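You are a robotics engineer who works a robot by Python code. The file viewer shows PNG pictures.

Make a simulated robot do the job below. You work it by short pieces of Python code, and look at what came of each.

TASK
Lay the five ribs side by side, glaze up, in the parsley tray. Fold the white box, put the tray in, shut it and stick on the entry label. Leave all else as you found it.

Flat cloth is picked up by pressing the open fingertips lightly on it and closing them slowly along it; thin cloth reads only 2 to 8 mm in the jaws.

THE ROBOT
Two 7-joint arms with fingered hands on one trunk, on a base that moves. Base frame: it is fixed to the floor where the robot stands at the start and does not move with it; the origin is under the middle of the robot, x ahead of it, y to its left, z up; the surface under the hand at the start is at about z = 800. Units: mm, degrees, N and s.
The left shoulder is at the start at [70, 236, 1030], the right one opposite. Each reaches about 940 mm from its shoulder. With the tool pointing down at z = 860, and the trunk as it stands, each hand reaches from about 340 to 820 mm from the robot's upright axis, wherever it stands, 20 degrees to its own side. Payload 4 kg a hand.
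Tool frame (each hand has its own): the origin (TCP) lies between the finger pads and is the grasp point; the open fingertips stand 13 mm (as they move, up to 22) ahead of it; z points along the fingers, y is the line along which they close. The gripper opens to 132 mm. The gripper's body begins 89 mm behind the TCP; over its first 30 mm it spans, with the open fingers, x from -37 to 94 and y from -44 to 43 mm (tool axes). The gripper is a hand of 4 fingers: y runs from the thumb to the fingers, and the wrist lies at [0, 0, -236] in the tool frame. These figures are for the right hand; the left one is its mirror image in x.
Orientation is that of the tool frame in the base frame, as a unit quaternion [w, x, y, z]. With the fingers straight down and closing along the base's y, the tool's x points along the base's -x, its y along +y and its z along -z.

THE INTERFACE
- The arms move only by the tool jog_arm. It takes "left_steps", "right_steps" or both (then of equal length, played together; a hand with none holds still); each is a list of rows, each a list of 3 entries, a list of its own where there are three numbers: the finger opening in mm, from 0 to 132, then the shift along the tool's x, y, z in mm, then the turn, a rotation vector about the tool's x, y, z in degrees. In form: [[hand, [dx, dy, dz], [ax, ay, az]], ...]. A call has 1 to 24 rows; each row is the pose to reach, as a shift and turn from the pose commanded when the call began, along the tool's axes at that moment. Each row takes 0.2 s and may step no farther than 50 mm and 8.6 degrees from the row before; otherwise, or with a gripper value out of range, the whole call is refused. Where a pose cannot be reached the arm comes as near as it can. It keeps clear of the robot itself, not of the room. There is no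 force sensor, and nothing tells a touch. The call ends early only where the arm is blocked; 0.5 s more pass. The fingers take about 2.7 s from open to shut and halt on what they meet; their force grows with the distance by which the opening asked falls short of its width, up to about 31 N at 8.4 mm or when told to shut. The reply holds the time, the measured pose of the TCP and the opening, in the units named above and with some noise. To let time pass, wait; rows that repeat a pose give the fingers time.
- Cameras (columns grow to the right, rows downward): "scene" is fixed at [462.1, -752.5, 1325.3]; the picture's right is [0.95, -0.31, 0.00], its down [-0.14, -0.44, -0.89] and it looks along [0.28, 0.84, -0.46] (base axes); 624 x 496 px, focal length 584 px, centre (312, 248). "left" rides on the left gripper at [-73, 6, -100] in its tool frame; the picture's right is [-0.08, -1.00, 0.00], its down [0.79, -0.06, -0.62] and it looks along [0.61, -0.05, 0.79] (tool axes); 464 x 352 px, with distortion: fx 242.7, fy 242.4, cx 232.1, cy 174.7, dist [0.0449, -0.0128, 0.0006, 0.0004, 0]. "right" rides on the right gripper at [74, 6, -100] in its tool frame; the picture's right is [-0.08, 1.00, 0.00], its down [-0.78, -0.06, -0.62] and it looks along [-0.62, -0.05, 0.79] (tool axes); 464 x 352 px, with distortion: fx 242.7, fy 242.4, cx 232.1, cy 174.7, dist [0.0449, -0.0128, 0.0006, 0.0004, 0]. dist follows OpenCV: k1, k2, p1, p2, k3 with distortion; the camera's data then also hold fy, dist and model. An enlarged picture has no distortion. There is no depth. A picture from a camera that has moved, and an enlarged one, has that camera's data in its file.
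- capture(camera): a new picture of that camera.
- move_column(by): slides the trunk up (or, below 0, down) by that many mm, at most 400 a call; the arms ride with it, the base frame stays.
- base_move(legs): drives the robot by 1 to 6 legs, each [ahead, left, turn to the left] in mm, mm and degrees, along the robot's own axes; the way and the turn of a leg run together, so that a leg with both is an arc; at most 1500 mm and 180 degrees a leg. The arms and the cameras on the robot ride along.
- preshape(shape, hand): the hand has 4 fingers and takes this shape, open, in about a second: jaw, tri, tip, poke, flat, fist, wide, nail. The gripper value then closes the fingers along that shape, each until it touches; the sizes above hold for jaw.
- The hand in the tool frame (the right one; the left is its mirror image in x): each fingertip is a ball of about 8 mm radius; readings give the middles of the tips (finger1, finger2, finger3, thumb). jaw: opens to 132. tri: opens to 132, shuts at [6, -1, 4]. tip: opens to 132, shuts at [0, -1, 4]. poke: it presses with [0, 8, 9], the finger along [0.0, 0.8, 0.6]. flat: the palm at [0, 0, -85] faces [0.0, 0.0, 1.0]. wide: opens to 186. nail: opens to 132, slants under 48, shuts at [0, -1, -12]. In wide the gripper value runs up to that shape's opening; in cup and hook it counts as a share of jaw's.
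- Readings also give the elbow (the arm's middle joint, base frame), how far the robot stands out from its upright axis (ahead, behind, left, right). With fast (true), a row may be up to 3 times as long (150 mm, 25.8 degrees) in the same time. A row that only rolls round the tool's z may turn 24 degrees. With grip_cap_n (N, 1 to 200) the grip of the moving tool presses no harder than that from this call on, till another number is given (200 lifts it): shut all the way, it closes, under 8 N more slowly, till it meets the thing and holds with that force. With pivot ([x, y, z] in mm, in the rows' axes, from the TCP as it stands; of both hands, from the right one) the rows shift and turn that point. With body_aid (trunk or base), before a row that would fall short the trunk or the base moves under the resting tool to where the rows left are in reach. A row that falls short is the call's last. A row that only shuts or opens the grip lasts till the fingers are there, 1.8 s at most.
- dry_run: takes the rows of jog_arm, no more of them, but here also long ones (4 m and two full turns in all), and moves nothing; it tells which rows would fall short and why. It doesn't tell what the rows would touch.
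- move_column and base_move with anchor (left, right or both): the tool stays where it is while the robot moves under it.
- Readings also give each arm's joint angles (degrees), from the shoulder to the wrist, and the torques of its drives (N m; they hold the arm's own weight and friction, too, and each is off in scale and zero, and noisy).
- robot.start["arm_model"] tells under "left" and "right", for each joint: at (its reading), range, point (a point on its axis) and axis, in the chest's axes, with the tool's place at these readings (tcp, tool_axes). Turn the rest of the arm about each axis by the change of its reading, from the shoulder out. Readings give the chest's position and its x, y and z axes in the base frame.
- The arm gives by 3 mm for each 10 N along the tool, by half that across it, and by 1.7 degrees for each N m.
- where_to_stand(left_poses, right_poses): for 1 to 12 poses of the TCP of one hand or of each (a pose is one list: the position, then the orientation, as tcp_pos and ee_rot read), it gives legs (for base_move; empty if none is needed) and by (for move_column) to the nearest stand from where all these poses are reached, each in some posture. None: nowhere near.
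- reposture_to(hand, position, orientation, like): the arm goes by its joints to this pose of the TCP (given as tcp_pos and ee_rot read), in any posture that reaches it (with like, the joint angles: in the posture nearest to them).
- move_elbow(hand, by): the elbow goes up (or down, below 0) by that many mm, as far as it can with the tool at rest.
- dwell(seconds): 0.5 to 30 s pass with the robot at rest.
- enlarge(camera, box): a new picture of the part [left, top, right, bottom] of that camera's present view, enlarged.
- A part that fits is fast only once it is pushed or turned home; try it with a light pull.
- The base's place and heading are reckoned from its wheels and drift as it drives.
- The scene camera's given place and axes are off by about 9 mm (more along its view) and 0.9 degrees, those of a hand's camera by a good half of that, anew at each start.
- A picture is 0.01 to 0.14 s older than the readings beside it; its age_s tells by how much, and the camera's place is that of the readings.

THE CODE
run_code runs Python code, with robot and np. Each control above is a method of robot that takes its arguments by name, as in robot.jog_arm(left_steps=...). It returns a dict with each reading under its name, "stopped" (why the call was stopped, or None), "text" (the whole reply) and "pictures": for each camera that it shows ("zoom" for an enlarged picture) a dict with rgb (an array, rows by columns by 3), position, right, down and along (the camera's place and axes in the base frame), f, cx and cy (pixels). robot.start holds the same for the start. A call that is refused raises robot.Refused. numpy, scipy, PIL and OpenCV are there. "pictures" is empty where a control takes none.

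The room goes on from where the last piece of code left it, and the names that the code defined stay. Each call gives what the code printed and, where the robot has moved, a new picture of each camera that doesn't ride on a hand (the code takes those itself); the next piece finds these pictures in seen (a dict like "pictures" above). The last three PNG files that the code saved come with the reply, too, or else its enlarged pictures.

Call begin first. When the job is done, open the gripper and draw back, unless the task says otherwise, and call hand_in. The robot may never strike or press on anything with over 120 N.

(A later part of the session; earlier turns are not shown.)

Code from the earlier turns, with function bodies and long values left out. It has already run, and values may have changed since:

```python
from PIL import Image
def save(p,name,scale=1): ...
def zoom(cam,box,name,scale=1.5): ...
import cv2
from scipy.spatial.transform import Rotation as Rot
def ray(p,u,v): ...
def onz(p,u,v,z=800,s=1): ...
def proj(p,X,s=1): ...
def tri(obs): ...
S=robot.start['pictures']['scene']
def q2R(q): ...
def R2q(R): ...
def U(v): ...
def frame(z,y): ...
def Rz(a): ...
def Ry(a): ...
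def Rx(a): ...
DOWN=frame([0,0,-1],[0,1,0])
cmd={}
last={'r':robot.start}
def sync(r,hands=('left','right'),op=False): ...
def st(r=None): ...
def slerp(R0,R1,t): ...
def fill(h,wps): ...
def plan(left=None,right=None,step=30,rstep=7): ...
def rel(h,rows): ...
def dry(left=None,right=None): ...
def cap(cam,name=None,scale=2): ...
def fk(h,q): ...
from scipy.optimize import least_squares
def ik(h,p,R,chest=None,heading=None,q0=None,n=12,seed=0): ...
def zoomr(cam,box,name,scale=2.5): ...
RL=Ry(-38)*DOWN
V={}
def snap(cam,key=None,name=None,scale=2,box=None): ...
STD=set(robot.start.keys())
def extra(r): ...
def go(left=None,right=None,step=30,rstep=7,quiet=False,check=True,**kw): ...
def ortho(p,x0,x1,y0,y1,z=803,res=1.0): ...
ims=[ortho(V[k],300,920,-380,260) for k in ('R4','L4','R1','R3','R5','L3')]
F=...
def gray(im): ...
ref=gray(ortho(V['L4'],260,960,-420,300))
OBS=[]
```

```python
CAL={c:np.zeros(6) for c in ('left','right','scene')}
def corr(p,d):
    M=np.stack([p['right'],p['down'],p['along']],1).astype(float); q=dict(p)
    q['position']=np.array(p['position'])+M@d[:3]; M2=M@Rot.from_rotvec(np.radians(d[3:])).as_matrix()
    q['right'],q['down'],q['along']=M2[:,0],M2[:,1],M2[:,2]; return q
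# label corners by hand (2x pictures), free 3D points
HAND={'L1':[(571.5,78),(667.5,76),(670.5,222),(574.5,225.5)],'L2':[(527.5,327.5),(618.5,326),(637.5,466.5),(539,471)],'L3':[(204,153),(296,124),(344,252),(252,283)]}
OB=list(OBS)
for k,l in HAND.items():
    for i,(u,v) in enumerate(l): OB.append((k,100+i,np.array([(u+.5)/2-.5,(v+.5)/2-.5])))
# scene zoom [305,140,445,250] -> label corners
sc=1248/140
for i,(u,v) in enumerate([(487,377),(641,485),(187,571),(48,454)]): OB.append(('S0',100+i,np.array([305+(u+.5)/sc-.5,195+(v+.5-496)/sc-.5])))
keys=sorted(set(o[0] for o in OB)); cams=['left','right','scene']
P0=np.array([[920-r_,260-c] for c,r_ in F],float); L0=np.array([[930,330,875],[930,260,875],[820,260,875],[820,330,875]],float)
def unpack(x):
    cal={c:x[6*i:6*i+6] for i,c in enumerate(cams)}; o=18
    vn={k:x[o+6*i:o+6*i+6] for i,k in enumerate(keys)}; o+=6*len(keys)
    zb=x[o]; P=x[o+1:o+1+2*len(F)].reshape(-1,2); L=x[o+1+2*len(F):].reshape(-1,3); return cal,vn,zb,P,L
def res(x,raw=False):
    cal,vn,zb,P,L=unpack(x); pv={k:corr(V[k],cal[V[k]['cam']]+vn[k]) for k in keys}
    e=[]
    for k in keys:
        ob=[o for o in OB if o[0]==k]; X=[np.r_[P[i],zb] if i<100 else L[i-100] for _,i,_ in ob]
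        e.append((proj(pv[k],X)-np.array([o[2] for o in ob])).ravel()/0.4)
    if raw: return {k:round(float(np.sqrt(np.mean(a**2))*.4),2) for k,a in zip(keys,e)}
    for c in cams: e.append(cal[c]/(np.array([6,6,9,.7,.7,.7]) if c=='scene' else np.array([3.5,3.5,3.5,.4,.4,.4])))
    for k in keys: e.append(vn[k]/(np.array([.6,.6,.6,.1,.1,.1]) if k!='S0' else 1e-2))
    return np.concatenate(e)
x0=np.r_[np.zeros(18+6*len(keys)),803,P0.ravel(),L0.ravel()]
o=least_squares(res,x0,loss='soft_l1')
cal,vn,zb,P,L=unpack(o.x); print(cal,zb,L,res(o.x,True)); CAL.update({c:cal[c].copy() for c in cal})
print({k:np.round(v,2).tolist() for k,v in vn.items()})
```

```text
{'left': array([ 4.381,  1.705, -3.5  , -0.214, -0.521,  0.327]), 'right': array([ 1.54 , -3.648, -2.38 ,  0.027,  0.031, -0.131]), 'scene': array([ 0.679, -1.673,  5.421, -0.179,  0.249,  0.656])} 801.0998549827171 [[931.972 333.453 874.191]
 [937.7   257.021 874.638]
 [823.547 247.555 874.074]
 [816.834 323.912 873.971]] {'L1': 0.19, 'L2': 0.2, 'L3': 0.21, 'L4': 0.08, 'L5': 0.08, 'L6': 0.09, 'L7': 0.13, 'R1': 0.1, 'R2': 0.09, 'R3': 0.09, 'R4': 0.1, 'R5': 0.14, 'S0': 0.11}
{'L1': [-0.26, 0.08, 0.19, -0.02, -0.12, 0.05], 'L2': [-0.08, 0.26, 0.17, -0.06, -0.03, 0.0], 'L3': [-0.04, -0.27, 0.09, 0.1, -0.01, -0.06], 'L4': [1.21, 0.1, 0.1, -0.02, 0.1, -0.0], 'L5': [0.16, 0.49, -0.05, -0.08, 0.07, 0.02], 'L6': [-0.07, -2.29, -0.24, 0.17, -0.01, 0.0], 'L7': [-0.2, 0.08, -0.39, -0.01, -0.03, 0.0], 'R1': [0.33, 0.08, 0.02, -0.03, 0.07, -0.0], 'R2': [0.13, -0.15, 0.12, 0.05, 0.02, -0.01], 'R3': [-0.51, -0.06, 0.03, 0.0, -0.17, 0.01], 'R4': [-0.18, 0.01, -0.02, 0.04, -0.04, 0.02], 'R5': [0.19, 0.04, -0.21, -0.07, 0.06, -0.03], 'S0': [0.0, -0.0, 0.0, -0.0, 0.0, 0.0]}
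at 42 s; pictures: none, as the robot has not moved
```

```python
VR=dict(V)
for k in V: V[k]=corr(V[k],CAL[V[k]['cam']]+(vn[k] if k in vn else 0))
def snap(cam,key=None,name=None,scale=2,box=None):
    r=robot.enlarge(camera=cam,box=box) if box is not None else robot.capture(camera=cam)
    p=dict(r['pictures']['zoom' if box is not None else cam]); p['cam']=cam
    p=corr(p,CAL[cam])
    if key: V[key]=p
    if name: save(p,name,scale)
    return p
from PIL import ImageDraw
def orthoF(p,org,yaw,a0,a1,b0,b1,z=801,res=0.5,grid=20,name=None):
    xs=np.arange(a1,a0,-res); ys=np.arange(b1,b0,-res)
    X,Y=np.meshgrid(xs,ys,indexing='ij'); Q=np.stack([X.ravel(),Y.ravel(),np.zeros(X.size)],1)
    P=Rz(yaw).apply(Q)+np.array([org[0],org[1],z])
    uv=proj(p,P); uv[((P-p['position'])@p['along'])<10]=-100
    im=cv2.remap(p['rgb'].astype(np.uint8),uv[:,0].reshape(X.shape).astype(np.float32),uv[:,1].reshape(X.shape).astype(np.float32),cv2.INTER_CUBIC)
    im=Image.fromarray(im); d=ImageDraw.Draw(im,'RGBA')
    if grid:
        for a in np.arange(np.ceil(a0/grid)*grid,a1,grid):
            r_=(a1-a)/res; d.line([(0,r_),(im.width,r_)],fill=(0,90,255,60)); d.text((2,r_-10),'%d'%a,fill=(255,255,0,255))
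        for b in np.arange(np.ceil(b0/grid)*grid,b1,grid):
            c=(b1-b)/res; d.line([(c,0),(c,im.height)],fill=(0,90,255,60)); d.text((c+2,2),'%d'%b,fill=(255,255,0,255))
    if name: im.save(name)
    return im
print(P)
org=P[:4].mean(0); v=(P[0]-P[2])+(P[1]-P[3]); yaw=np.degrees(np.arctan2(-v[0],v[1])); print(org,yaw)
BOX0=(org.copy(),yaw)
orthoF(V['L4'],org,yaw,-170,400,-290,290,res=0.4,name='o1.png')
orthoF(V['L1'],[0,0],0,600,980,200,680,z=822,res=0.4,name='o2.png')
orthoF(V['L2'],[0,0],0,950,1250,330,680,z=822,res=0.4,name='o3.png')
```

```text
[[ 538.42    57.282]
 [ 454.159   61.702]
 [ 526.28  -177.   ]
 [ 442.546 -172.373]
 [ 776.283  102.699]
 [ 758.847 -248.792]
 [ 802.015   35.445]
 [ 788.51  -186.769]
 [ 634.141  129.834]
 [ 615.342 -258.931]
 [ 577.754  213.982]
 [ 431.56   220.829]
 [ 548.673 -337.277]
 [ 345.09   -50.182]
 [ 366.496  144.552]
 [ 580.438  135.226]
 [ 560.246 -258.552]
 [ 419.108  143.366]
 [ 648.955   48.332]
 [ 637.268 -181.926]
 [ 864.813   21.977]
 [ 852.382 -175.976]]
[490.351 -57.597] -2.9033930681934113
at 42 s; pictures: o1.png, o2.png, o3.png
```

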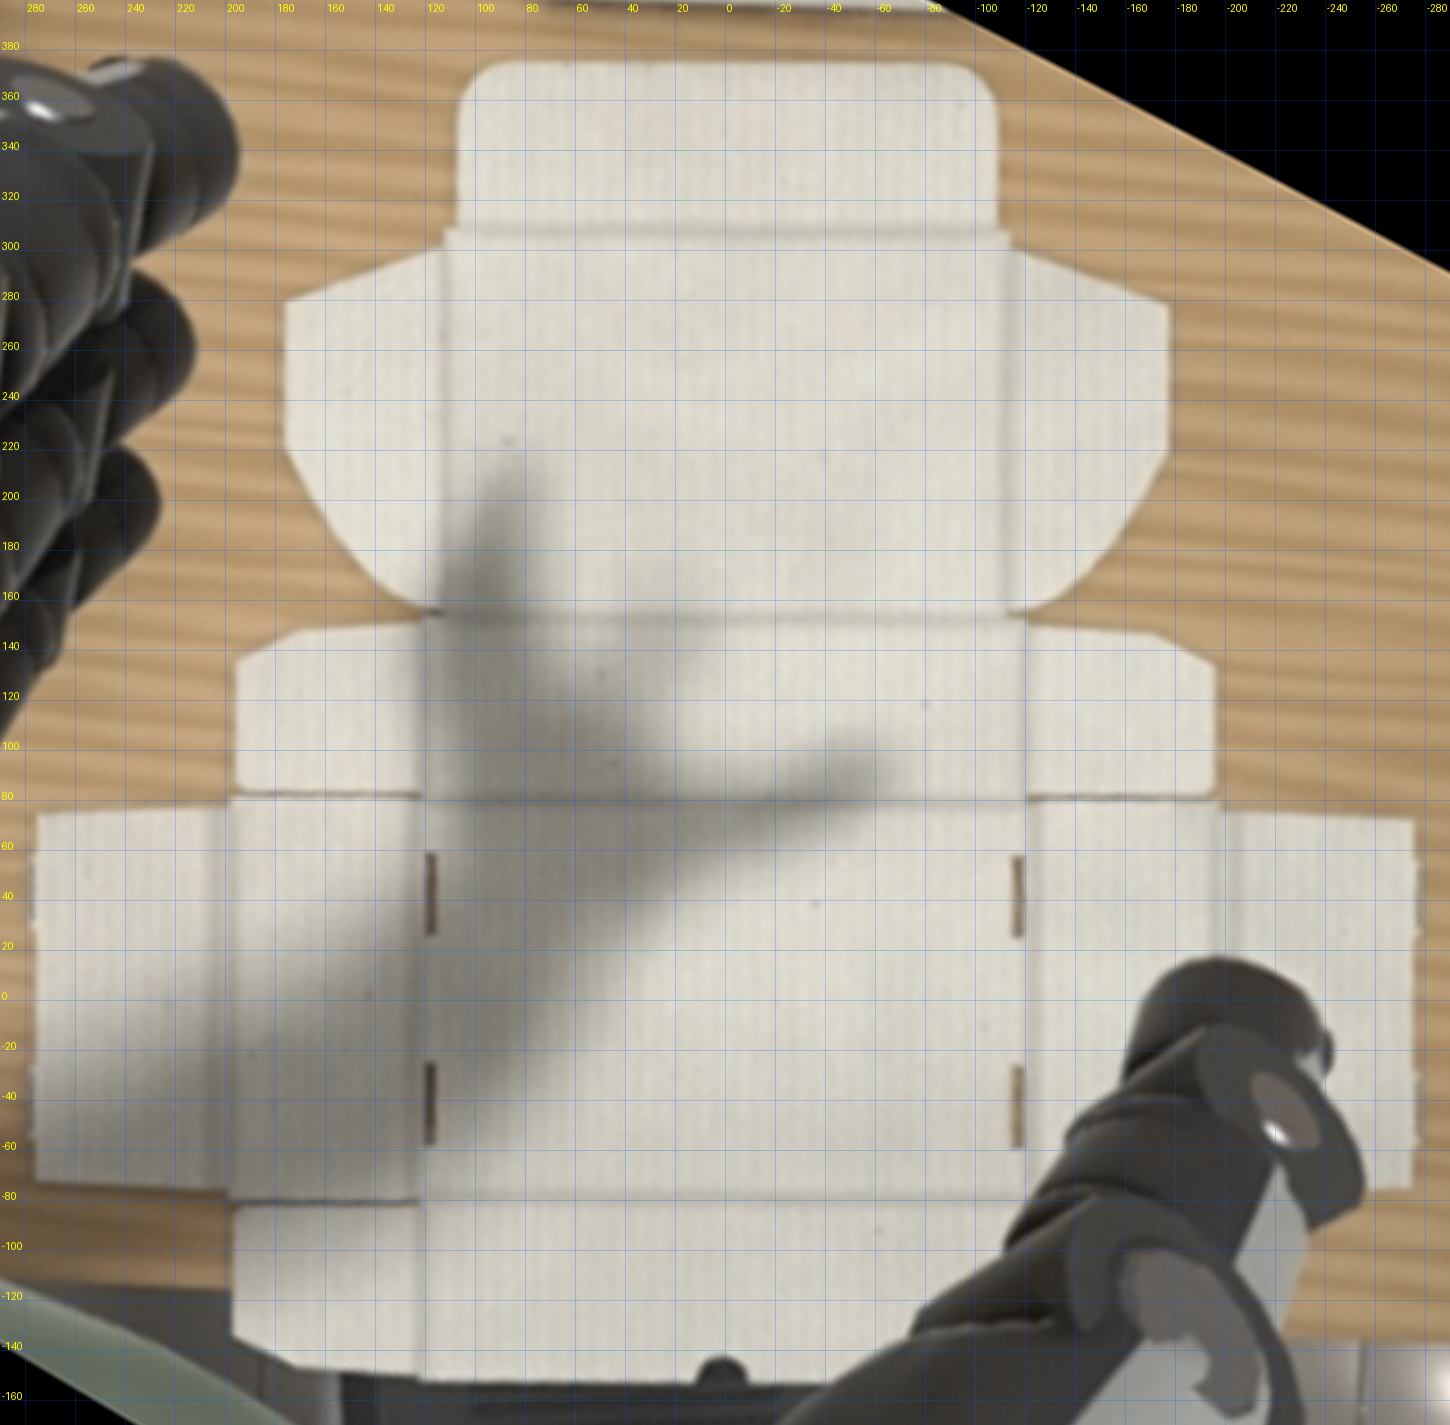

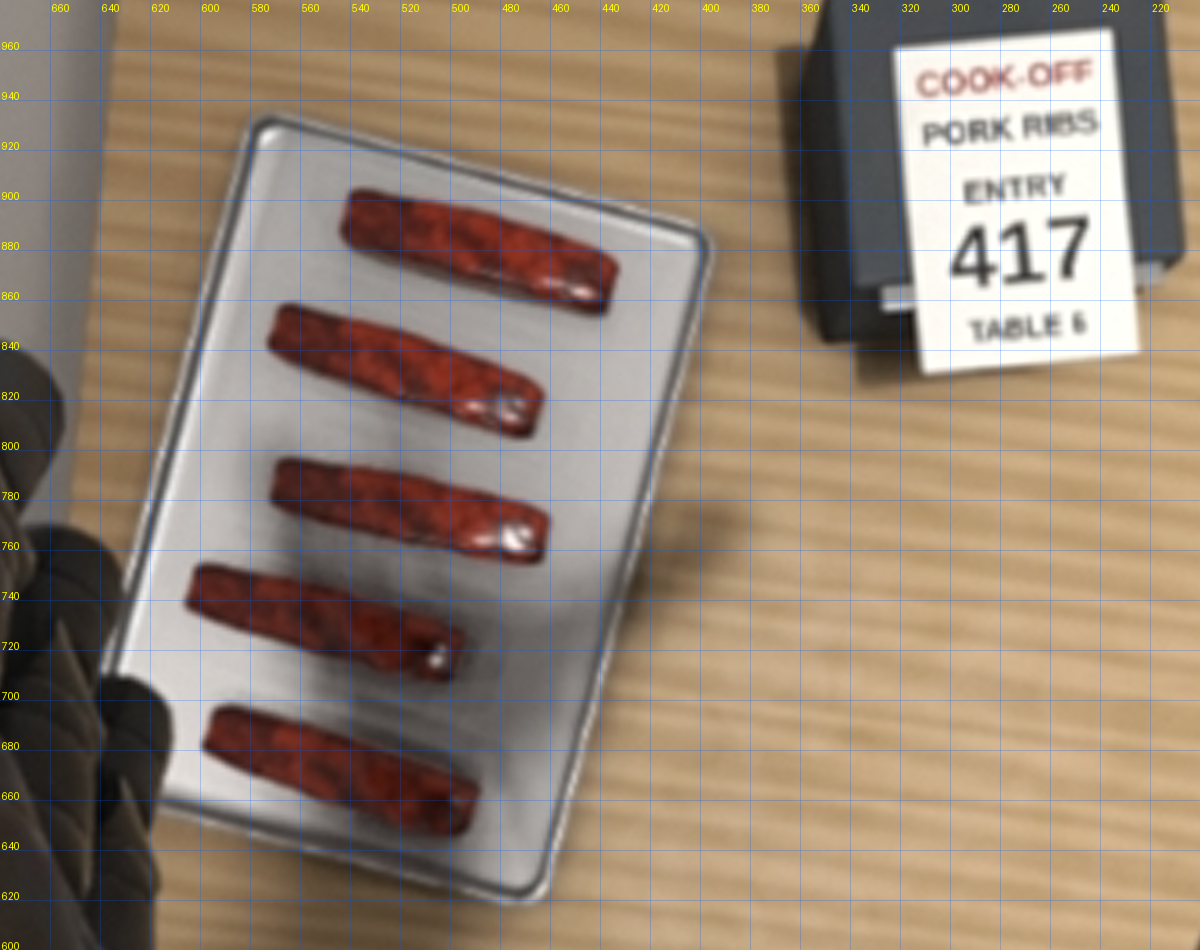

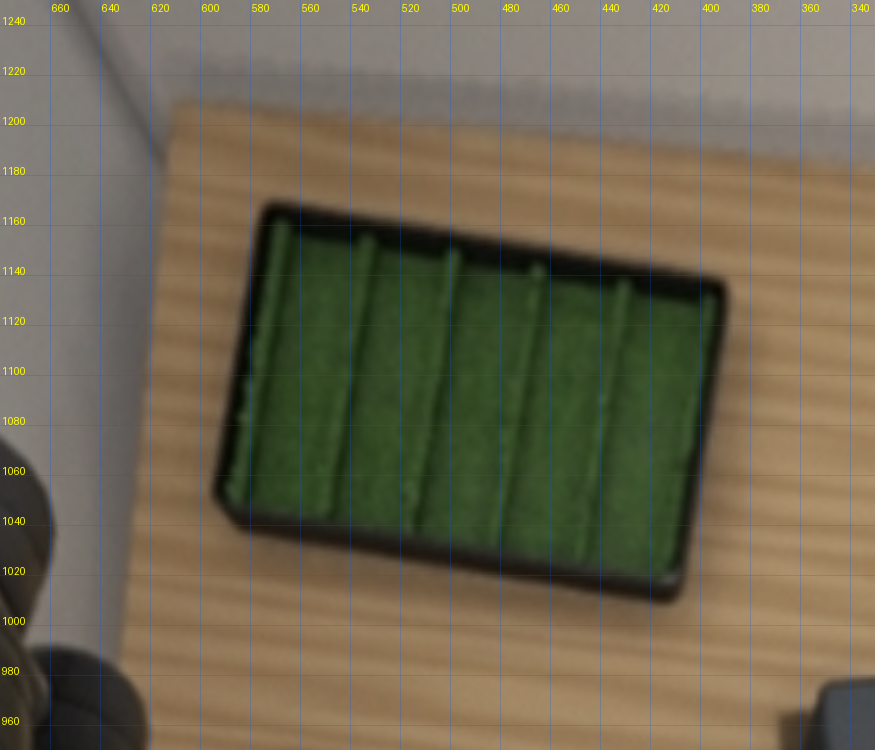

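```python
go(left=[([520,250,1100],Rz(10)*Ry(10)*DOWN)],step=45); snap('left','B1','b1.png')
go(left=[([480,380,1000],Rz(35)*Ry(5)*DOWN)],step=45); snap('left','B2','b2.png')
```

```text
left [ 518.2  248.7 1101.5] err [-1.8 -1.3  1.5] rerr [ 0.2 -0.1 -0.1] open 131.9 q [124, 35, -127, 97, -76, 34, -116] elb [328, 417, 1479]
right [ 449.8 -300.1 1151. ] err [-0.2 -0.1  1. ] rerr [-0.  -0.2  0. ] open 131.9 q [142, 52, -131, 120, -77, 26, 0] elb [231, -497, 1499]
t 44.4 base [0.3, -1.0, 0.1] chest [3.4, -0.1, 1329.3]
left [ 478.8  379.  1003.1] err [-1.2 -1.   3.1] rerr [ 0.1  0.1 -0.1] open 131.9 q [118, 58, -132, 104, -71, 15, -103] elb [258, 520, 1408]
right [ 450.3 -299.6 1150.8] err [0.3 0.4 0.8] rerr [ 0. -0.  0.] open 131.9 q [142, 52, -131, 120, -77, 26, 0] elb [233, -493, 1502]
t 46.4 base [0.3, -1.0, 0.1] chest [3.5, 1.7, 1330.9]
at 46 s; pictures: scene, b1.png, b2.png
```

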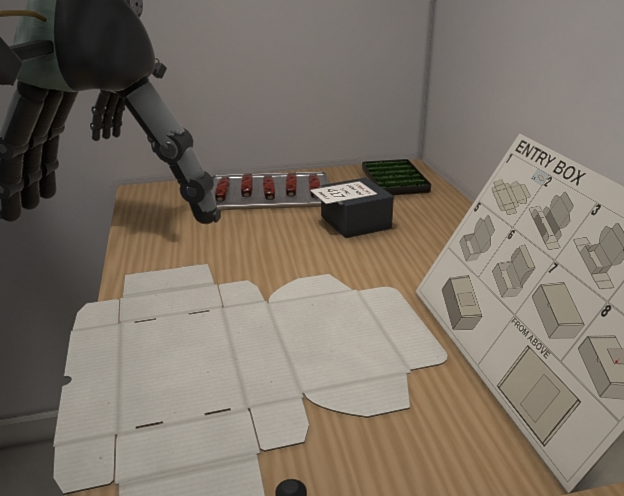

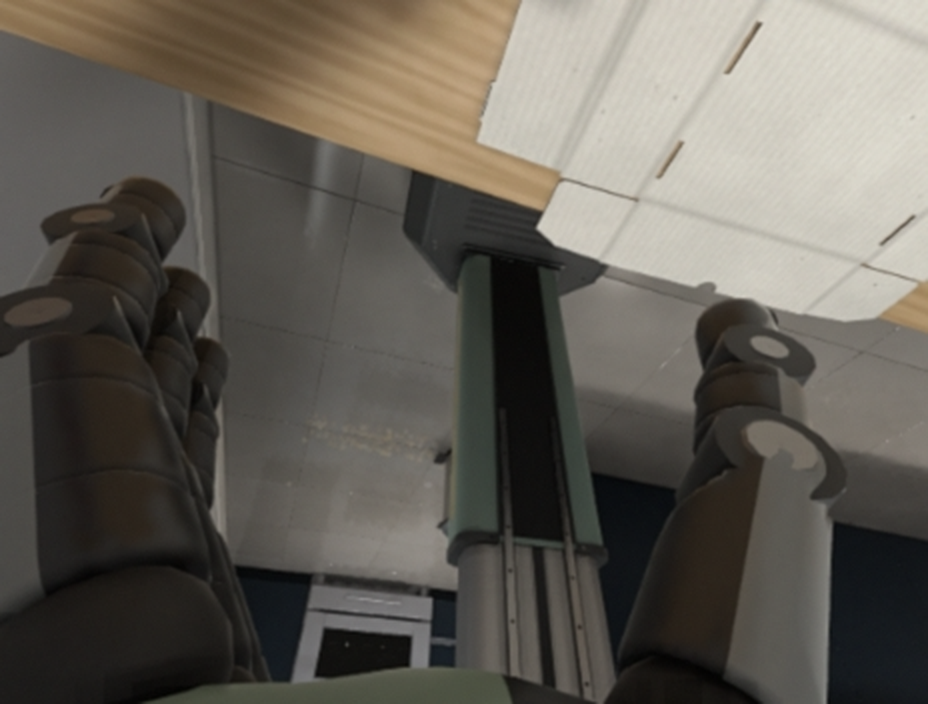

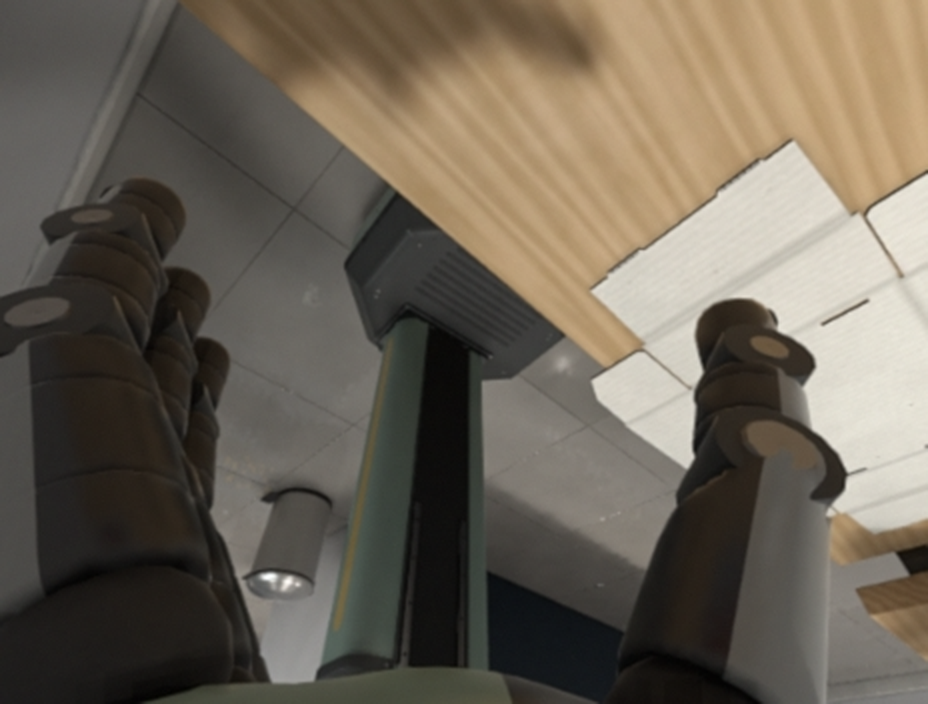

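```python
print('rail',tri([(V['B1'],502,408,2),(V['B2'],417,503,2)]), tri([(V['B1'],554,416,2),(V['B2'],464,520,2)]))
print('foot',tri([(V['B1'],468,248,2),(V['B2'],412,307,2)]))
# wall foot on floor
for k,u,v in (('B1',214,110),('B1',222,400),('B2',165,30),('B2',85,190)): print(onz(V[k],u,v,0,2))
for k,u,v in (('B1',0,28),('B1',540,208),('B2',180,0),('B2',603,366),('L2',263,85),('L2',205,270),('L2',920,181),('L4',755,0),('L4',926,365)): print(onz(V[k],u,v,799,2))
r=robot.where_to_stand(left_poses=[[1090,570,835]+R2q(Rz(-10)*DOWN),[1080,420,835]+R2q(Rz(-10)*DOWN),[670,545,820]+R2q(Rz(76)*DOWN),[880,490,820]+R2q(Rz(76)*DOWN)]); print(r['text'])
```

```text
rail (array([-48.399,  52.032, 710.179]), [2.0, 2.0]) (array([-53.832, -45.797, 704.518]), [0.8, 0.8])
foot (array([-38.243, 118.57 , 283.762]), [2.1, 2.1])
[-10.882 747.634   0.   ]
[-1246.165   879.794     0.   ]
[ 18.365 754.687   0.   ]
[-437.204  806.326    0.   ]
[424.671 561.947 799.   ]
[385.928 150.118 799.   ]
[418.857 515.824 799.   ]
[382.278 146.059 799.   ]
[1229.512  621.262  799.   ]
[1000.475  642.899  799.   ]
[1159.057 -118.598  799.   ]
[ 722.398 -436.675  799.   ]
[ 340.337 -398.452  799.   ]
legs: [[375.0, 300.0, 0.0], [0.0, 0.0, -30.0]]
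by: 0.0
at 46 s; pictures: scene
```

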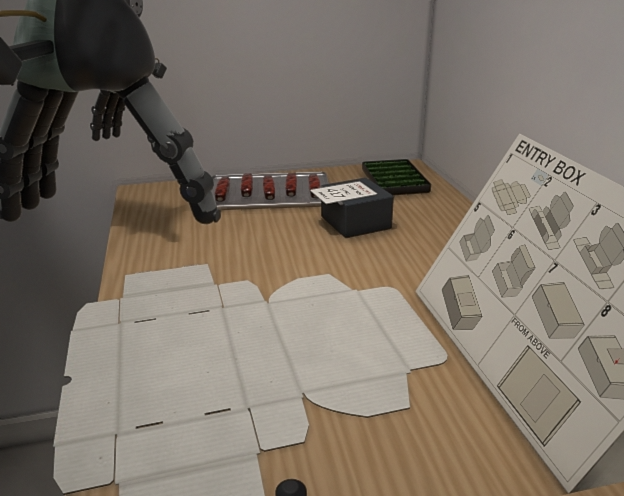

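```python
go(left=[([560,330,1100],Rz(10)*DOWN)],right=[([560,-250,1030],Rz(80)*DOWN)],step=45)
def setop(h,o,n=2,**kw):
    r=robot.jog_arm(**{h+'_steps':[[float(o),[0,0,0],[0,0,0]]]*n},**kw); last['r']=r; cmd[h][2]=o
    if r['stopped']: print('STOP',r['stopped'])
    return r
def shape(h,s):
    r=robot.preshape(shape=s,hand=h); last['r']=r; cmd[h][2]=min(r[h+'_opening'],186 if s=='wide' else 132); return r
uv=proj(V['S0'],[560,-250,1080])[0]; print(uv)
box=[int(uv[0]-125),int(uv[1]-100),int(uv[0]+125),int(uv[1]+100)]
tiles=[];SH={}
for s,ops in (('jaw',(120,60,25,0)),('nail',(48,25,0)),('tip',(0,)),('wide',(150,120)),('poke',(None,)),('flat',(None,))):
    r=shape('right',s)
    for o_ in ops:
        if o_ is not None: r=setop('right',o_,3)
        print(s,o_,r['right_opening'],r['right_fingertips'])
        p=snap('scene',box=box); SH[(s,o_)]=p; im=Image.fromarray(p['rgb']); ImageDraw.Draw(im).text((5,5),'%s %s'%(s,o_),fill=(255,255,0)); tiles.append(np.array(im))
for j in range(3): Image.fromarray(np.vstack([np.hstack(tiles[4*j:4*j+2]),np.hstack(tiles[4*j+2:4*j+4])])).save('t%d.png'%j)
shape('right','jaw');st()
```

```text
left [ 559.3  328.2 1101.6] err [-0.7 -1.8  1.6] rerr [ 0.1  0.  -0.1] open 131.9 q [124, 44, -128, 95, -76, 22, -125] elb [301, 462, 1463]
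right [ 562.2 -252.2 1030.5] err [ 2.2 -2.2  0.5] rerr [ 0.2 -0.  -0.2] open 131.9 q [116, 36, -128, 97, -66, 18, -22] elb [344, -421, 1438]
t 48.4 base [0.3, -1.0, 0.1] chest [5.4, 0.8, 1329.1]
[242.585 233.068]
jaw 120 118.5 [[22.9, 67.5, 5.2], [-0.3, 67.8, 5.3], [-22.7, 67.8, 5.6], [-0.3, -69.4, 4.1]]
jaw 60 60.3 [[23.4, 37.9, 4.5], [0.7, 38.3, 4.8], [-23.0, 37.6, 4.3], [-0.5, -40.3, 4.4]]
jaw 25 24.9 [[22.8, 20.3, 4.8], [0.1, 20.2, 4.2], [-22.4, 19.4, 5.2], [0.1, -22.1, 3.1]]
jaw 0 0.0 [[22.8, -10.8, -2.0], [-0.2, 11.3, 6.9], [-23.0, -9.9, -2.7], [0.4, 4.6, -2.4]]
nail 48 48.1 [[22.5, 100.8, -10.9], [-0.7, 30.3, -11.1], [-22.9, 101.8, -11.2], [-0.4, -32.5, -12.6]]
nail 25 24.3 [[22.9, 99.5, -9.3], [0.0, 20.5, -10.8], [-22.6, 101.0, -9.9], [0.3, -21.4, -12.0]]
nail 0 0.0 [[22.6, 94.0, -4.9], [0.6, 3.0, -11.5], [-23.0, 94.3, -5.0], [-0.7, -8.4, -13.5]]
tip 0 0.2 [[24.0, 101.3, -11.6], [0.2, 5.7, 5.7], [-22.2, 103.0, -12.0], [-0.7, -8.9, 4.0]]
wide 150 150.7 [[22.9, 83.5, 0.4], [-0.3, 83.3, 0.1], [-23.0, 83.4, 0.2], [-0.1, -84.6, -2.5]]
wide 120 118.7 [[23.0, 67.8, 5.6], [0.3, 66.8, 5.5], [-23.0, 68.3, 5.3], [0.3, -69.4, 3.8]]
poke None 0.0 [[22.7, 9.0, -32.1], [0.3, 10.1, -29.9], [-22.9, 8.2, -29.0], [0.6, 2.8, 3.9]]
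flat None 126.4 [[23.1, 10.2, 13.8], [-0.1, 29.7, 15.4], [-22.5, 9.8, 14.3], [0.1, 20.0, 2.4]]
left [ 559.3  328.3 1101.7] err [-0.7 -1.7  1.7] rerr [ 0.1 -0.1 -0. ] open 131.9 q [124, 44, -128, 94, -76, 22, -125] elb [301, 462, 1463]
right [ 562.1 -252.2 1030.6] err [ 2.1 -2.2  0.6] rerr [ 0.2 -0.  -0.2] open 132.2 q [116, 36, -128, 97, -66, 18, -22] elb [344, -421, 1438]
t 78.8 base [0.3, -1.0, 0.1] chest [5.2, 0.9, 1329.2]
at 79 s; pictures: scene, t0.png, t1.png, t2.png
```

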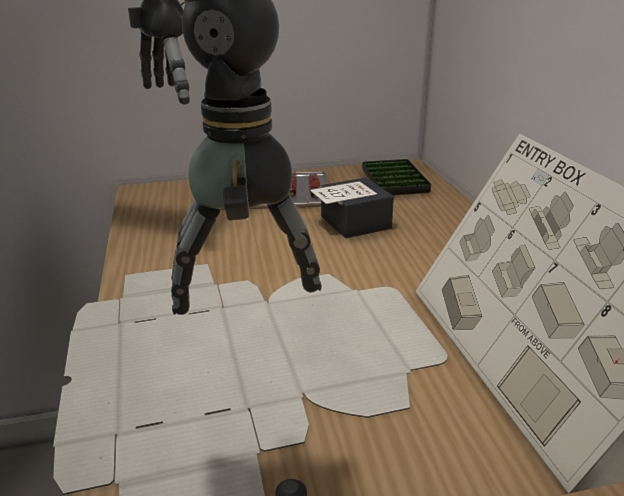

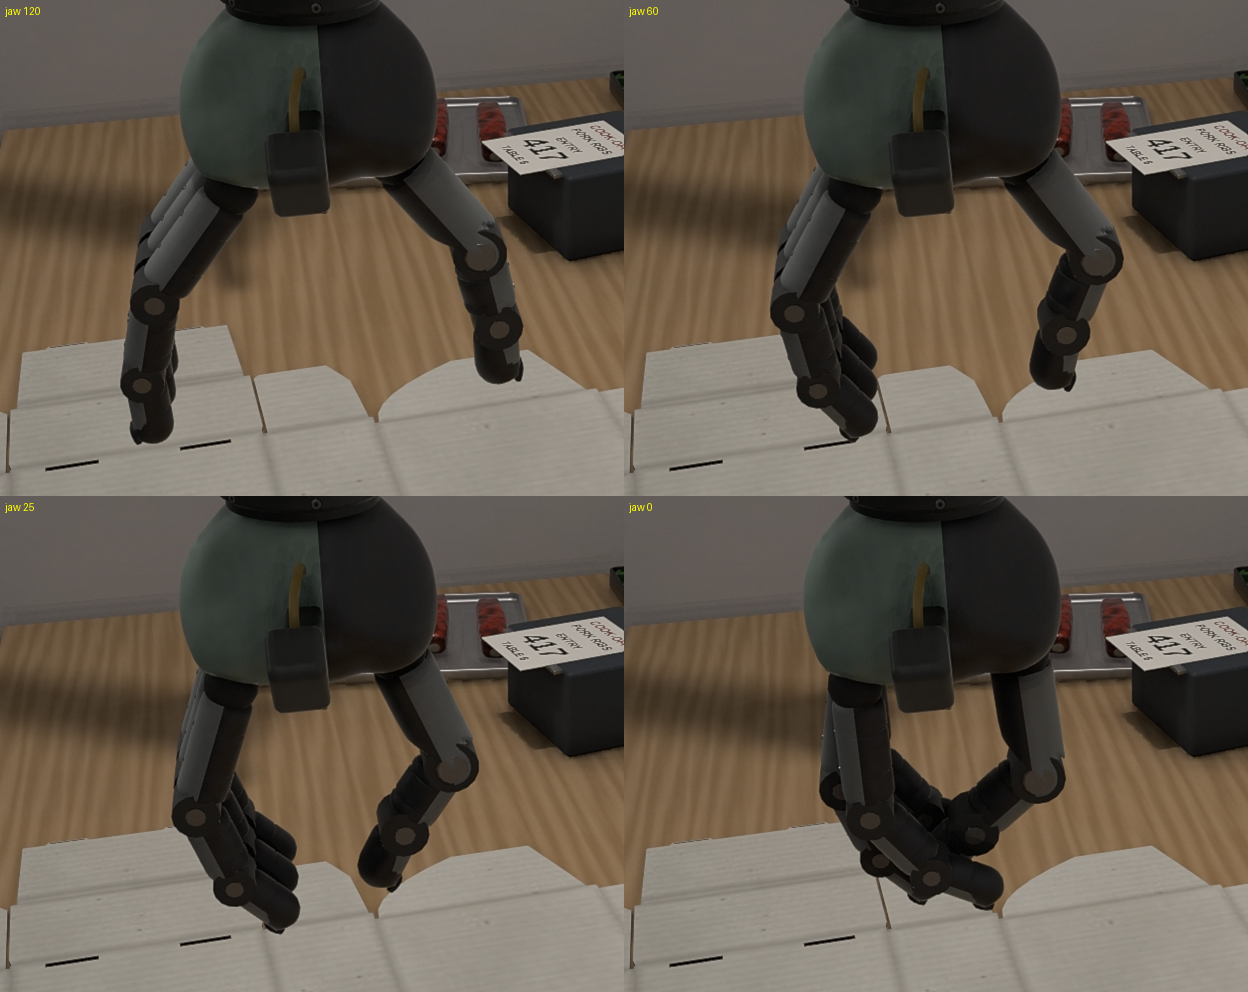

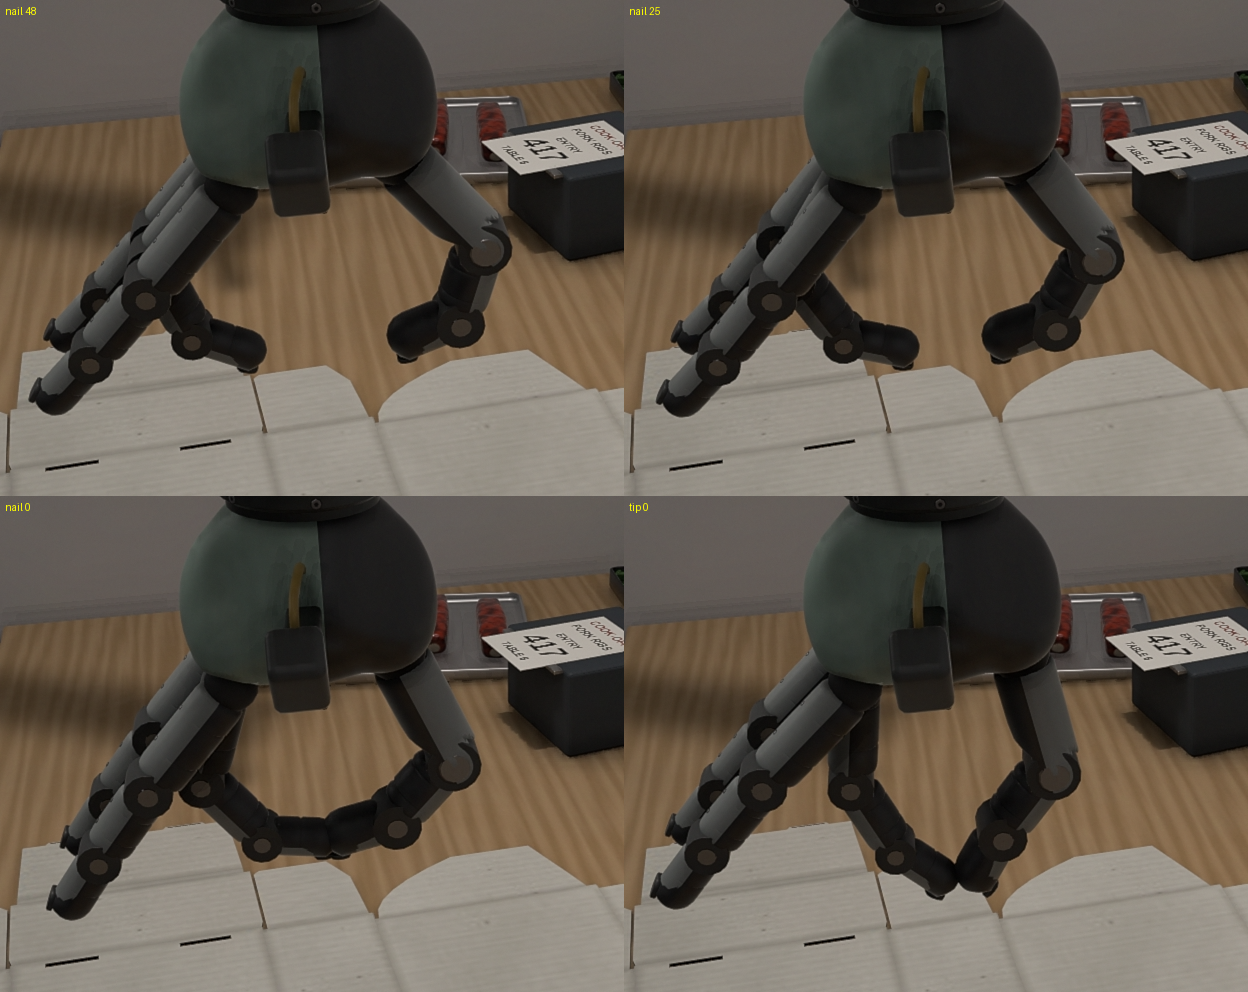

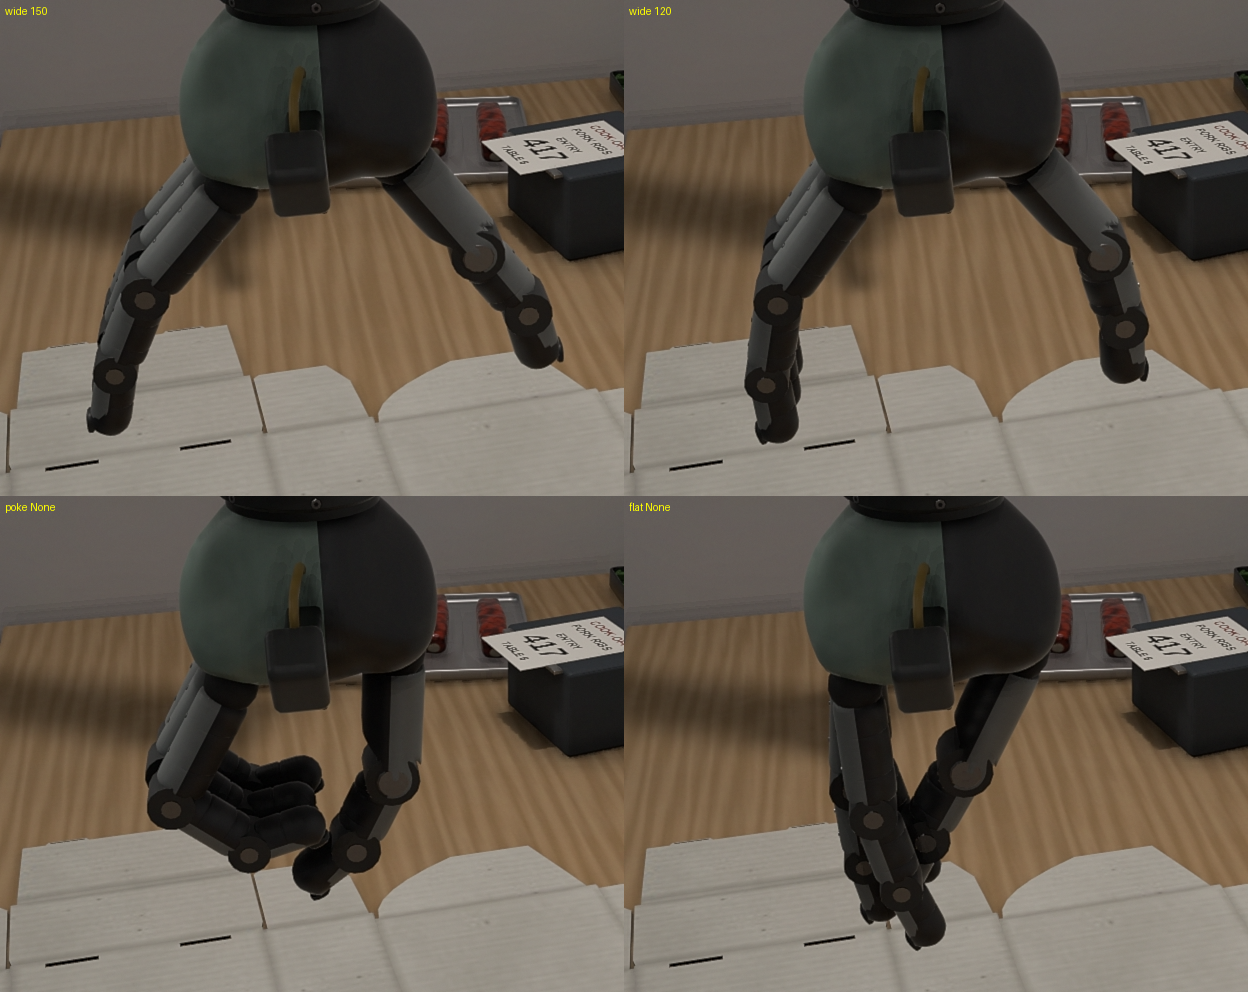

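```python
Ph=np.array([562.1,-252.2,1030.6]);Rh=q2R(last['r']['right_ee_rot'])
def toolpt(p,u,v,xt):
    o,d=ray(p,u,v); o=Rh.inv().apply(o-Ph); d=Rh.inv().apply(d); X=o+d*(xt-o[0])/d[0]; return np.round(X[1:],0)
J={('jaw',120):[(154,306),(142,386),(482,258),(499,329)],('jaw',60):[(170,313),(194,391),(474,262),(442,335)],('jaw',25):[(195,321),(234,393),(453,275),(405,340)],
('nail',48):[None,(192,343),(486,252),(461,327)],('nail',25):[None,(219,347),(476,261),(433,331)],('nail',0):[(201,293),(262,350),(456,272),(397,333)],('tip',0):[(226,295),(271,362),(432,280),(379,346)],
('wide',150):[(145,300),(114,377),(479,259),(529,316)],('poke',None):[(170,313),(249,360),(394,286),(357,357)],('flat',None):[(249,324),(277,399),(341,280),(302,347)]}
for k,l in J.items():
    xf=9 if k[0] in('nail','tip') else 32
    print(k,[None if uv is None else toolpt(SH[k],uv[0],uv[1],xf if i<2 else 10).tolist() for i,uv in enumerate(l)])
p=SH[('jaw',120)]; print('base',toolpt(p,232,195,23),toolpt(p,408,170,0),'body',toolpt(p,181,105,0),toolpt(p,436,100,0),'cam',toolpt(p,274,215,88),toolpt(p,329,210,88))
p=SH[('nail',48)]; print('nail',toolpt(p,257,371,0),toolpt(p,240,368,0),toolpt(p,398,361,0),toolpt(p,415,357,0))
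```

```text
('jaw', 120) [[61.0, -47.0], [69.0, -14.0], [-61.0, -46.0], [-68.0, -14.0]]
('jaw', 60) [[56.0, -44.0], [51.0, -10.0], [-58.0, -44.0], [-45.0, -13.0]]
('jaw', 25) [[47.0, -40.0], [36.0, -8.0], [-50.0, -39.0], [-31.0, -12.0]]
('nail', 48) [None, [51.0, -18.0], [-63.0, -48.0], [-53.0, -16.0]]
('nail', 25) [None, [41.0, -15.0], [-59.0, -45.0], [-42.0, -15.0]]
('nail', 0) [[46.0, -39.0], [25.0, -12.0], [-51.0, -41.0], [-28.0, -16.0]]
('tip', 0) [[37.0, -38.0], [22.0, -7.0], [-42.0, -38.0], [-20.0, -11.0]]
('wide', 150) [[64.0, -50.0], [79.0, -19.0], [-60.0, -46.0], [-80.0, -19.0]]
('poke', None) [[56.0, -44.0], [29.0, -22.0], [-27.0, -37.0], [-11.0, -6.0]]
('flat', None) [[28.0, -37.0], [20.0, -4.0], [-7.0, -41.0], [10.0, -13.0]]
base [ 30. -85.] [-35. -80.] body [  46. -111.] [ -46. -108.] cam [  15. -106.] [  -2. -106.]
nail [28.  2.] [35.  0.] [-28.   3.] [-35.   2.]
at 79 s; pictures: none, as the robot has not moved
```

```python
for b,hd in (([370,230],-10),([370,180],-6),([360,200],-6)):
  for cz in (1180,1260):
    s=ik('left',[1090,495,825],Rz(80)*DOWN,chest=[b[0]+4,b[1],cz],heading=hd,n=5); s.sort(key=lambda x:-x[1]); print(b,hd,cz,s[:2])
r=robot.move_elbow(hand='left',by=60); last['r']=r; st(); print(extra(r))
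```

```text
[370, 230] -10 1180 [(array([ 98.,  -2., 124.,  52.,  67.,  27.,  37.]), 17, array([ 825.,  401., 1214.]))]
[370, 230] -10 1260 [(array([ 87.,   0., 120.,  41.,  67.,  20.,  44.]), 17, array([ 826.,  418., 1227.]))]
[370, 180] -6 1180 [(array([ 96.,   3., 127.,  40.,  69.,  32.,  39.]), 15, array([ 813.,  414., 1197.]))]
[370, 180] -6 1260 [(array([  84.,   19., -127.,   25.,  -66.,   32.,  -80.]), 18, array([ 805.,  463., 1209.])), (array([ 85.,   9., 130.,  25.,  66.,  32.,  43.]), 17, array([ 808.,  446., 1209.]))]
[360, 200] -6 1180 [(array([ 94.,   4., 130.,  34.,  69.,  35.,  43.]), 15, array([ 804.,  439., 1188.])), (array([  94.,   20., -130.,   32.,  -71.,   34.,  -77.]), 13, array([ 799.,  486., 1185.]))]
[360, 200] -6 1260 [(array([  84.,   15., -136.,   23.,  -61.,   40.,  -73.]), 11, array([ 798.,  460., 1205.])), (array([ 85.,   9., 139.,  23.,  60.,  40.,  40.]), 8, array([ 798.,  465., 1207.]))]
left [ 559.5  326.3 1101.1] err [-0.5 -3.7  1.1] rerr [ 0.1  0.  -0. ] open 131.9 q [134, 37, -147, 97, -60, 30, -118] elb [293, 428, 1511]
right [ 561.9 -252.7 1030.3] err [ 1.9 -2.7  0.3] rerr [ 0.2  0.1 -0.2] open 131.8 q [116, 36, -128, 97, -66, 18, -22] elb [345, -420, 1441]
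t 79.8 base [0.3, -1.0, 0.1] chest [5.3, -0.9, 1328.7]
[]
at 80 s; pictures: scene
```

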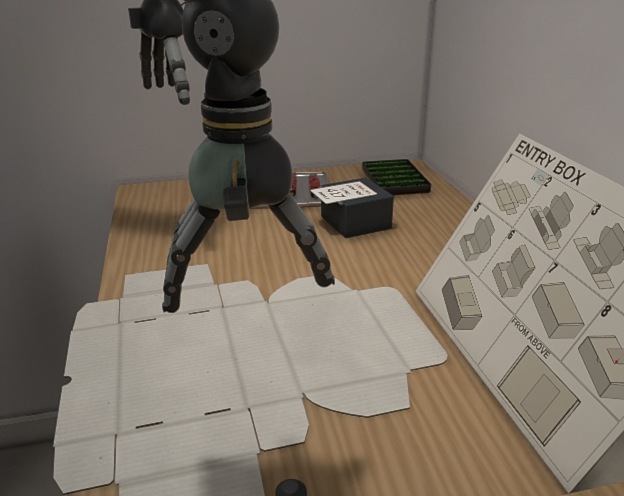

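```python
go(left=[([660,370,1120],Rz(88)*DOWN)],right=[([450,-300,1230],Rz(80)*DOWN)],step=45)
r=robot.base_move(legs=[[270,170,0],[0,0,-8]]); sync(r); st(r); print(extra(r), r['stopped'], r['stands out'])
snap('left','T1','l.png')
```

```text
left [ 659.2  368.8 1121.4] err [-0.8 -1.2  1.4] rerr [-0.2  0.2  0.1] open 131.9 q [116, 29, -132, 57, -79, 35, -69] elb [360, 382, 1452]
right [ 451.9 -301.4 1232.1] err [ 1.9 -1.4  2.1] rerr [ 0.2 -0.  -0.2] open 131.8 q [153, 46, -134, 115, -80, 38, -24] elb [203, -471, 1549]
t 82.7 base [0.3, -1.0, 0.1] chest [4.0, -0.6, 1329.6]
left [ 975.   443.6 1121.7] err [0. 0. 0.] rerr [0. 0. 0.] open 131.9 q [117, 29, -132, 57, -79, 35, -69] elb [682, 499, 1453]
right [ 677.2 -190.1 1231.3] err [0. 0. 0.] rerr [0. 0. 0.] open 131.8 q [153, 46, -134, 115, -80, 38, -24] elb [408, -329, 1550]
t 85.8 base [269.2, 169.8, -8.0] chest [276.0, 168.4, 1331.1]
[] None [746.0, 288.0, 470.0, 553.0]
at 86 s; pictures: scene, l.png
```

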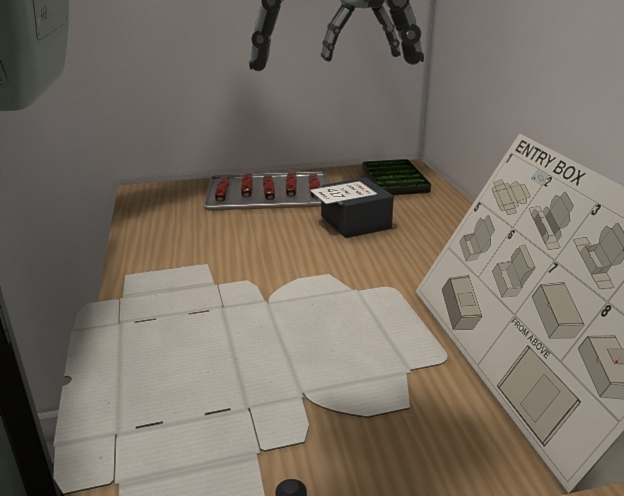

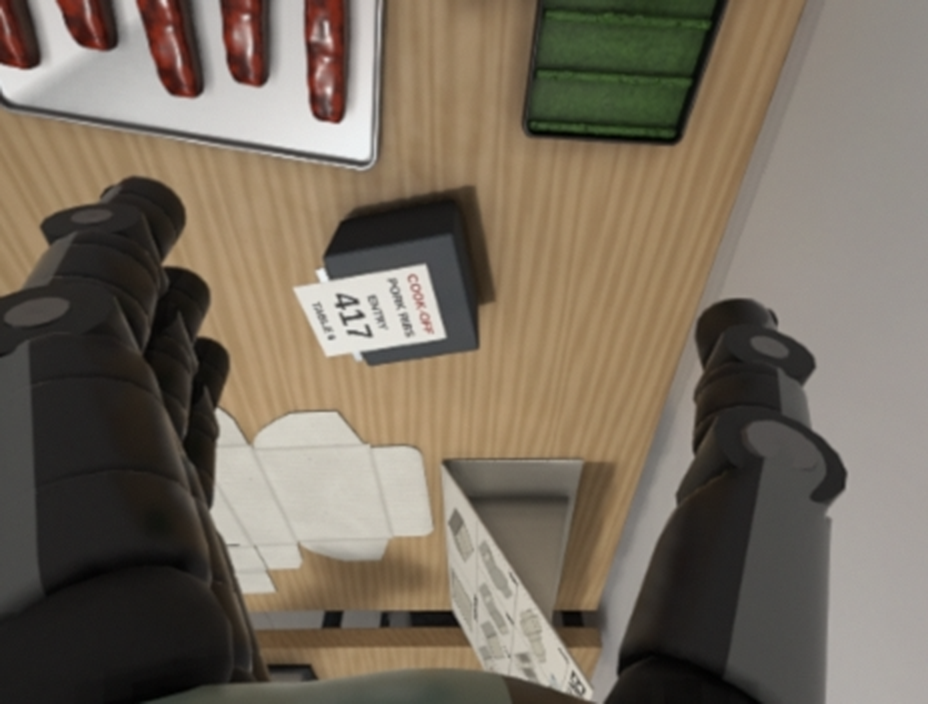

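```python
r=robot.base_move(legs=[[92,40,0]]); sync(r); print(extra(r), r['stopped'])
r=robot.move_column(by=-100); sync(r); st(r)
go(left=[([1075,470,990],Rx(-18)*Rz(80)*DOWN)] if False else [([1075,480,1000],Rz(80)*DOWN)])
snap('left','T2','l.png')
print(onz(V['T1'],296,287,874,2),onz(V['T1'],446,337,874,2),L)
```

```text
[] None
left [1069.9  469.8 1023.3] err [0. 0. 0.] rerr [0. 0. 0.] open 131.9 q [116, 29, -132, 57, -79, 34, -69] elb [778, 525, 1353]
right [ 774.5 -165.1 1131. ] err [0. 0. 0.] rerr [0. 0. 0.] open 131.8 q [153, 46, -134, 115, -80, 38, -24] elb [507, -301, 1449]
t 89.4 base [369.9, 192.8, -8.1] chest [372.4, 195.4, 1230.7]
left [1075.8  479.3  998.9] err [ 0.8 -0.7 -1.1] rerr [ 0.   0.  -0.1] open 131.9 q [114, 29, -133, 56, -76, 34, -70] elb [781, 527, 1340]
right [ 774.4 -164.7 1130.8] err [-0.1  0.4 -0.2] rerr [ 0.  -0.  -0.1] open 131.8 q [153, 46, -134, 115, -80, 38, -24] elb [507, -301, 1449]
t 90.1 base [369.9, 192.8, -8.1] chest [372.6, 195.2, 1230.7]
[822.696 324.837 874.   ] [940.581 259.71  874.   ] [[931.972 333.453 874.191]
 [937.7   257.021 874.638]
 [823.547 247.555 874.074]
 [816.834 323.912 873.971]]
at 90 s; pictures: scene, l.png
```

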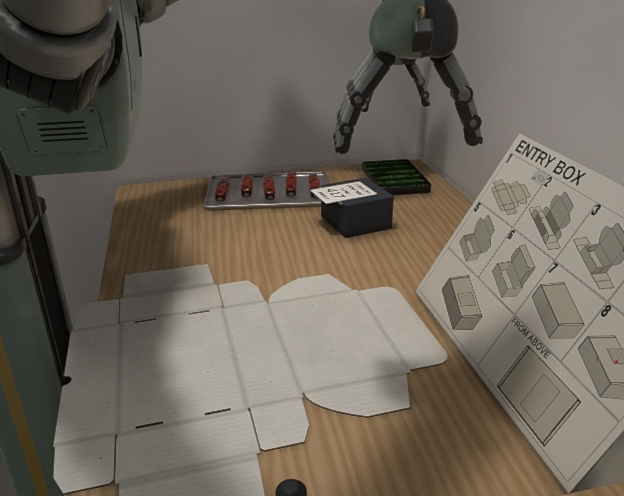

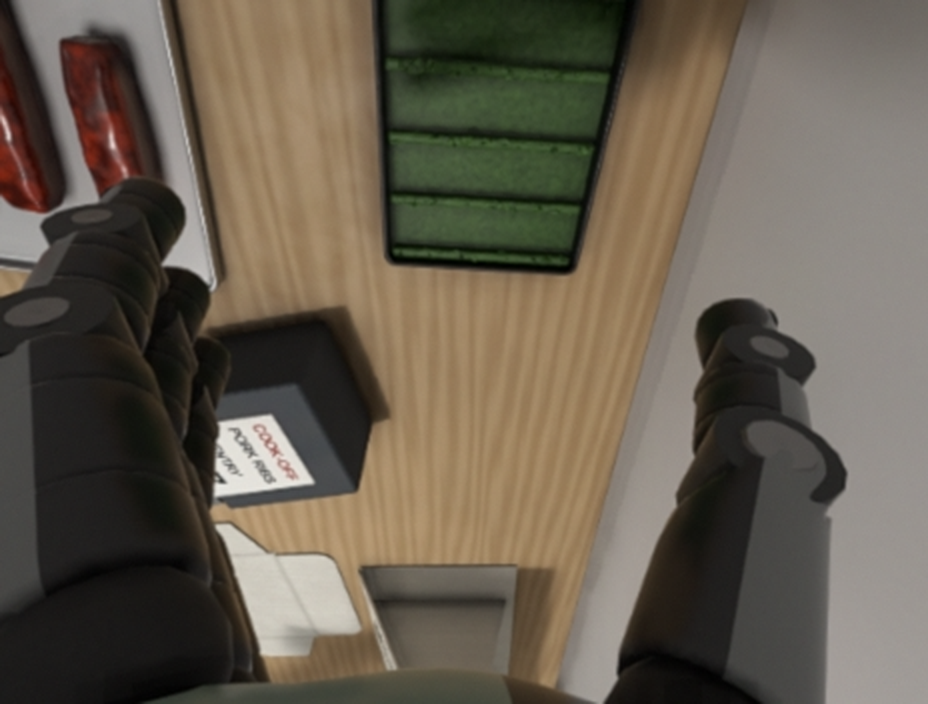

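```python
a=orthoF(V['T2'],[1093,497],-10,-90,90,-120,120,z=821,res=0.3,grid=10)
b=orthoF(V['L2'],[1090,495],-10,-90,90,-120,120,z=821,res=0.3,grid=10)
Image.fromarray(np.hstack([np.array(a),np.array(b)])).save('o1.png')
p=snap('scene','Sz',box=[355,145,440,205],name='z1.png')
for z in (815,820,825):
    print(z,proj(p,[[1139,392,z],[1022,412,z],[1168,575,z]],2).round().tolist())
```

```text
815 [[1102.0, 653.0], [387.0, 701.0], [748.0, 283.0]]
820 [[1105.0, 624.0], [388.0, 672.0], [750.0, 256.0]]
825 [[1107.0, 595.0], [390.0, 642.0], [752.0, 229.0]]
at 90 s; pictures: o1.png, z1.png
```

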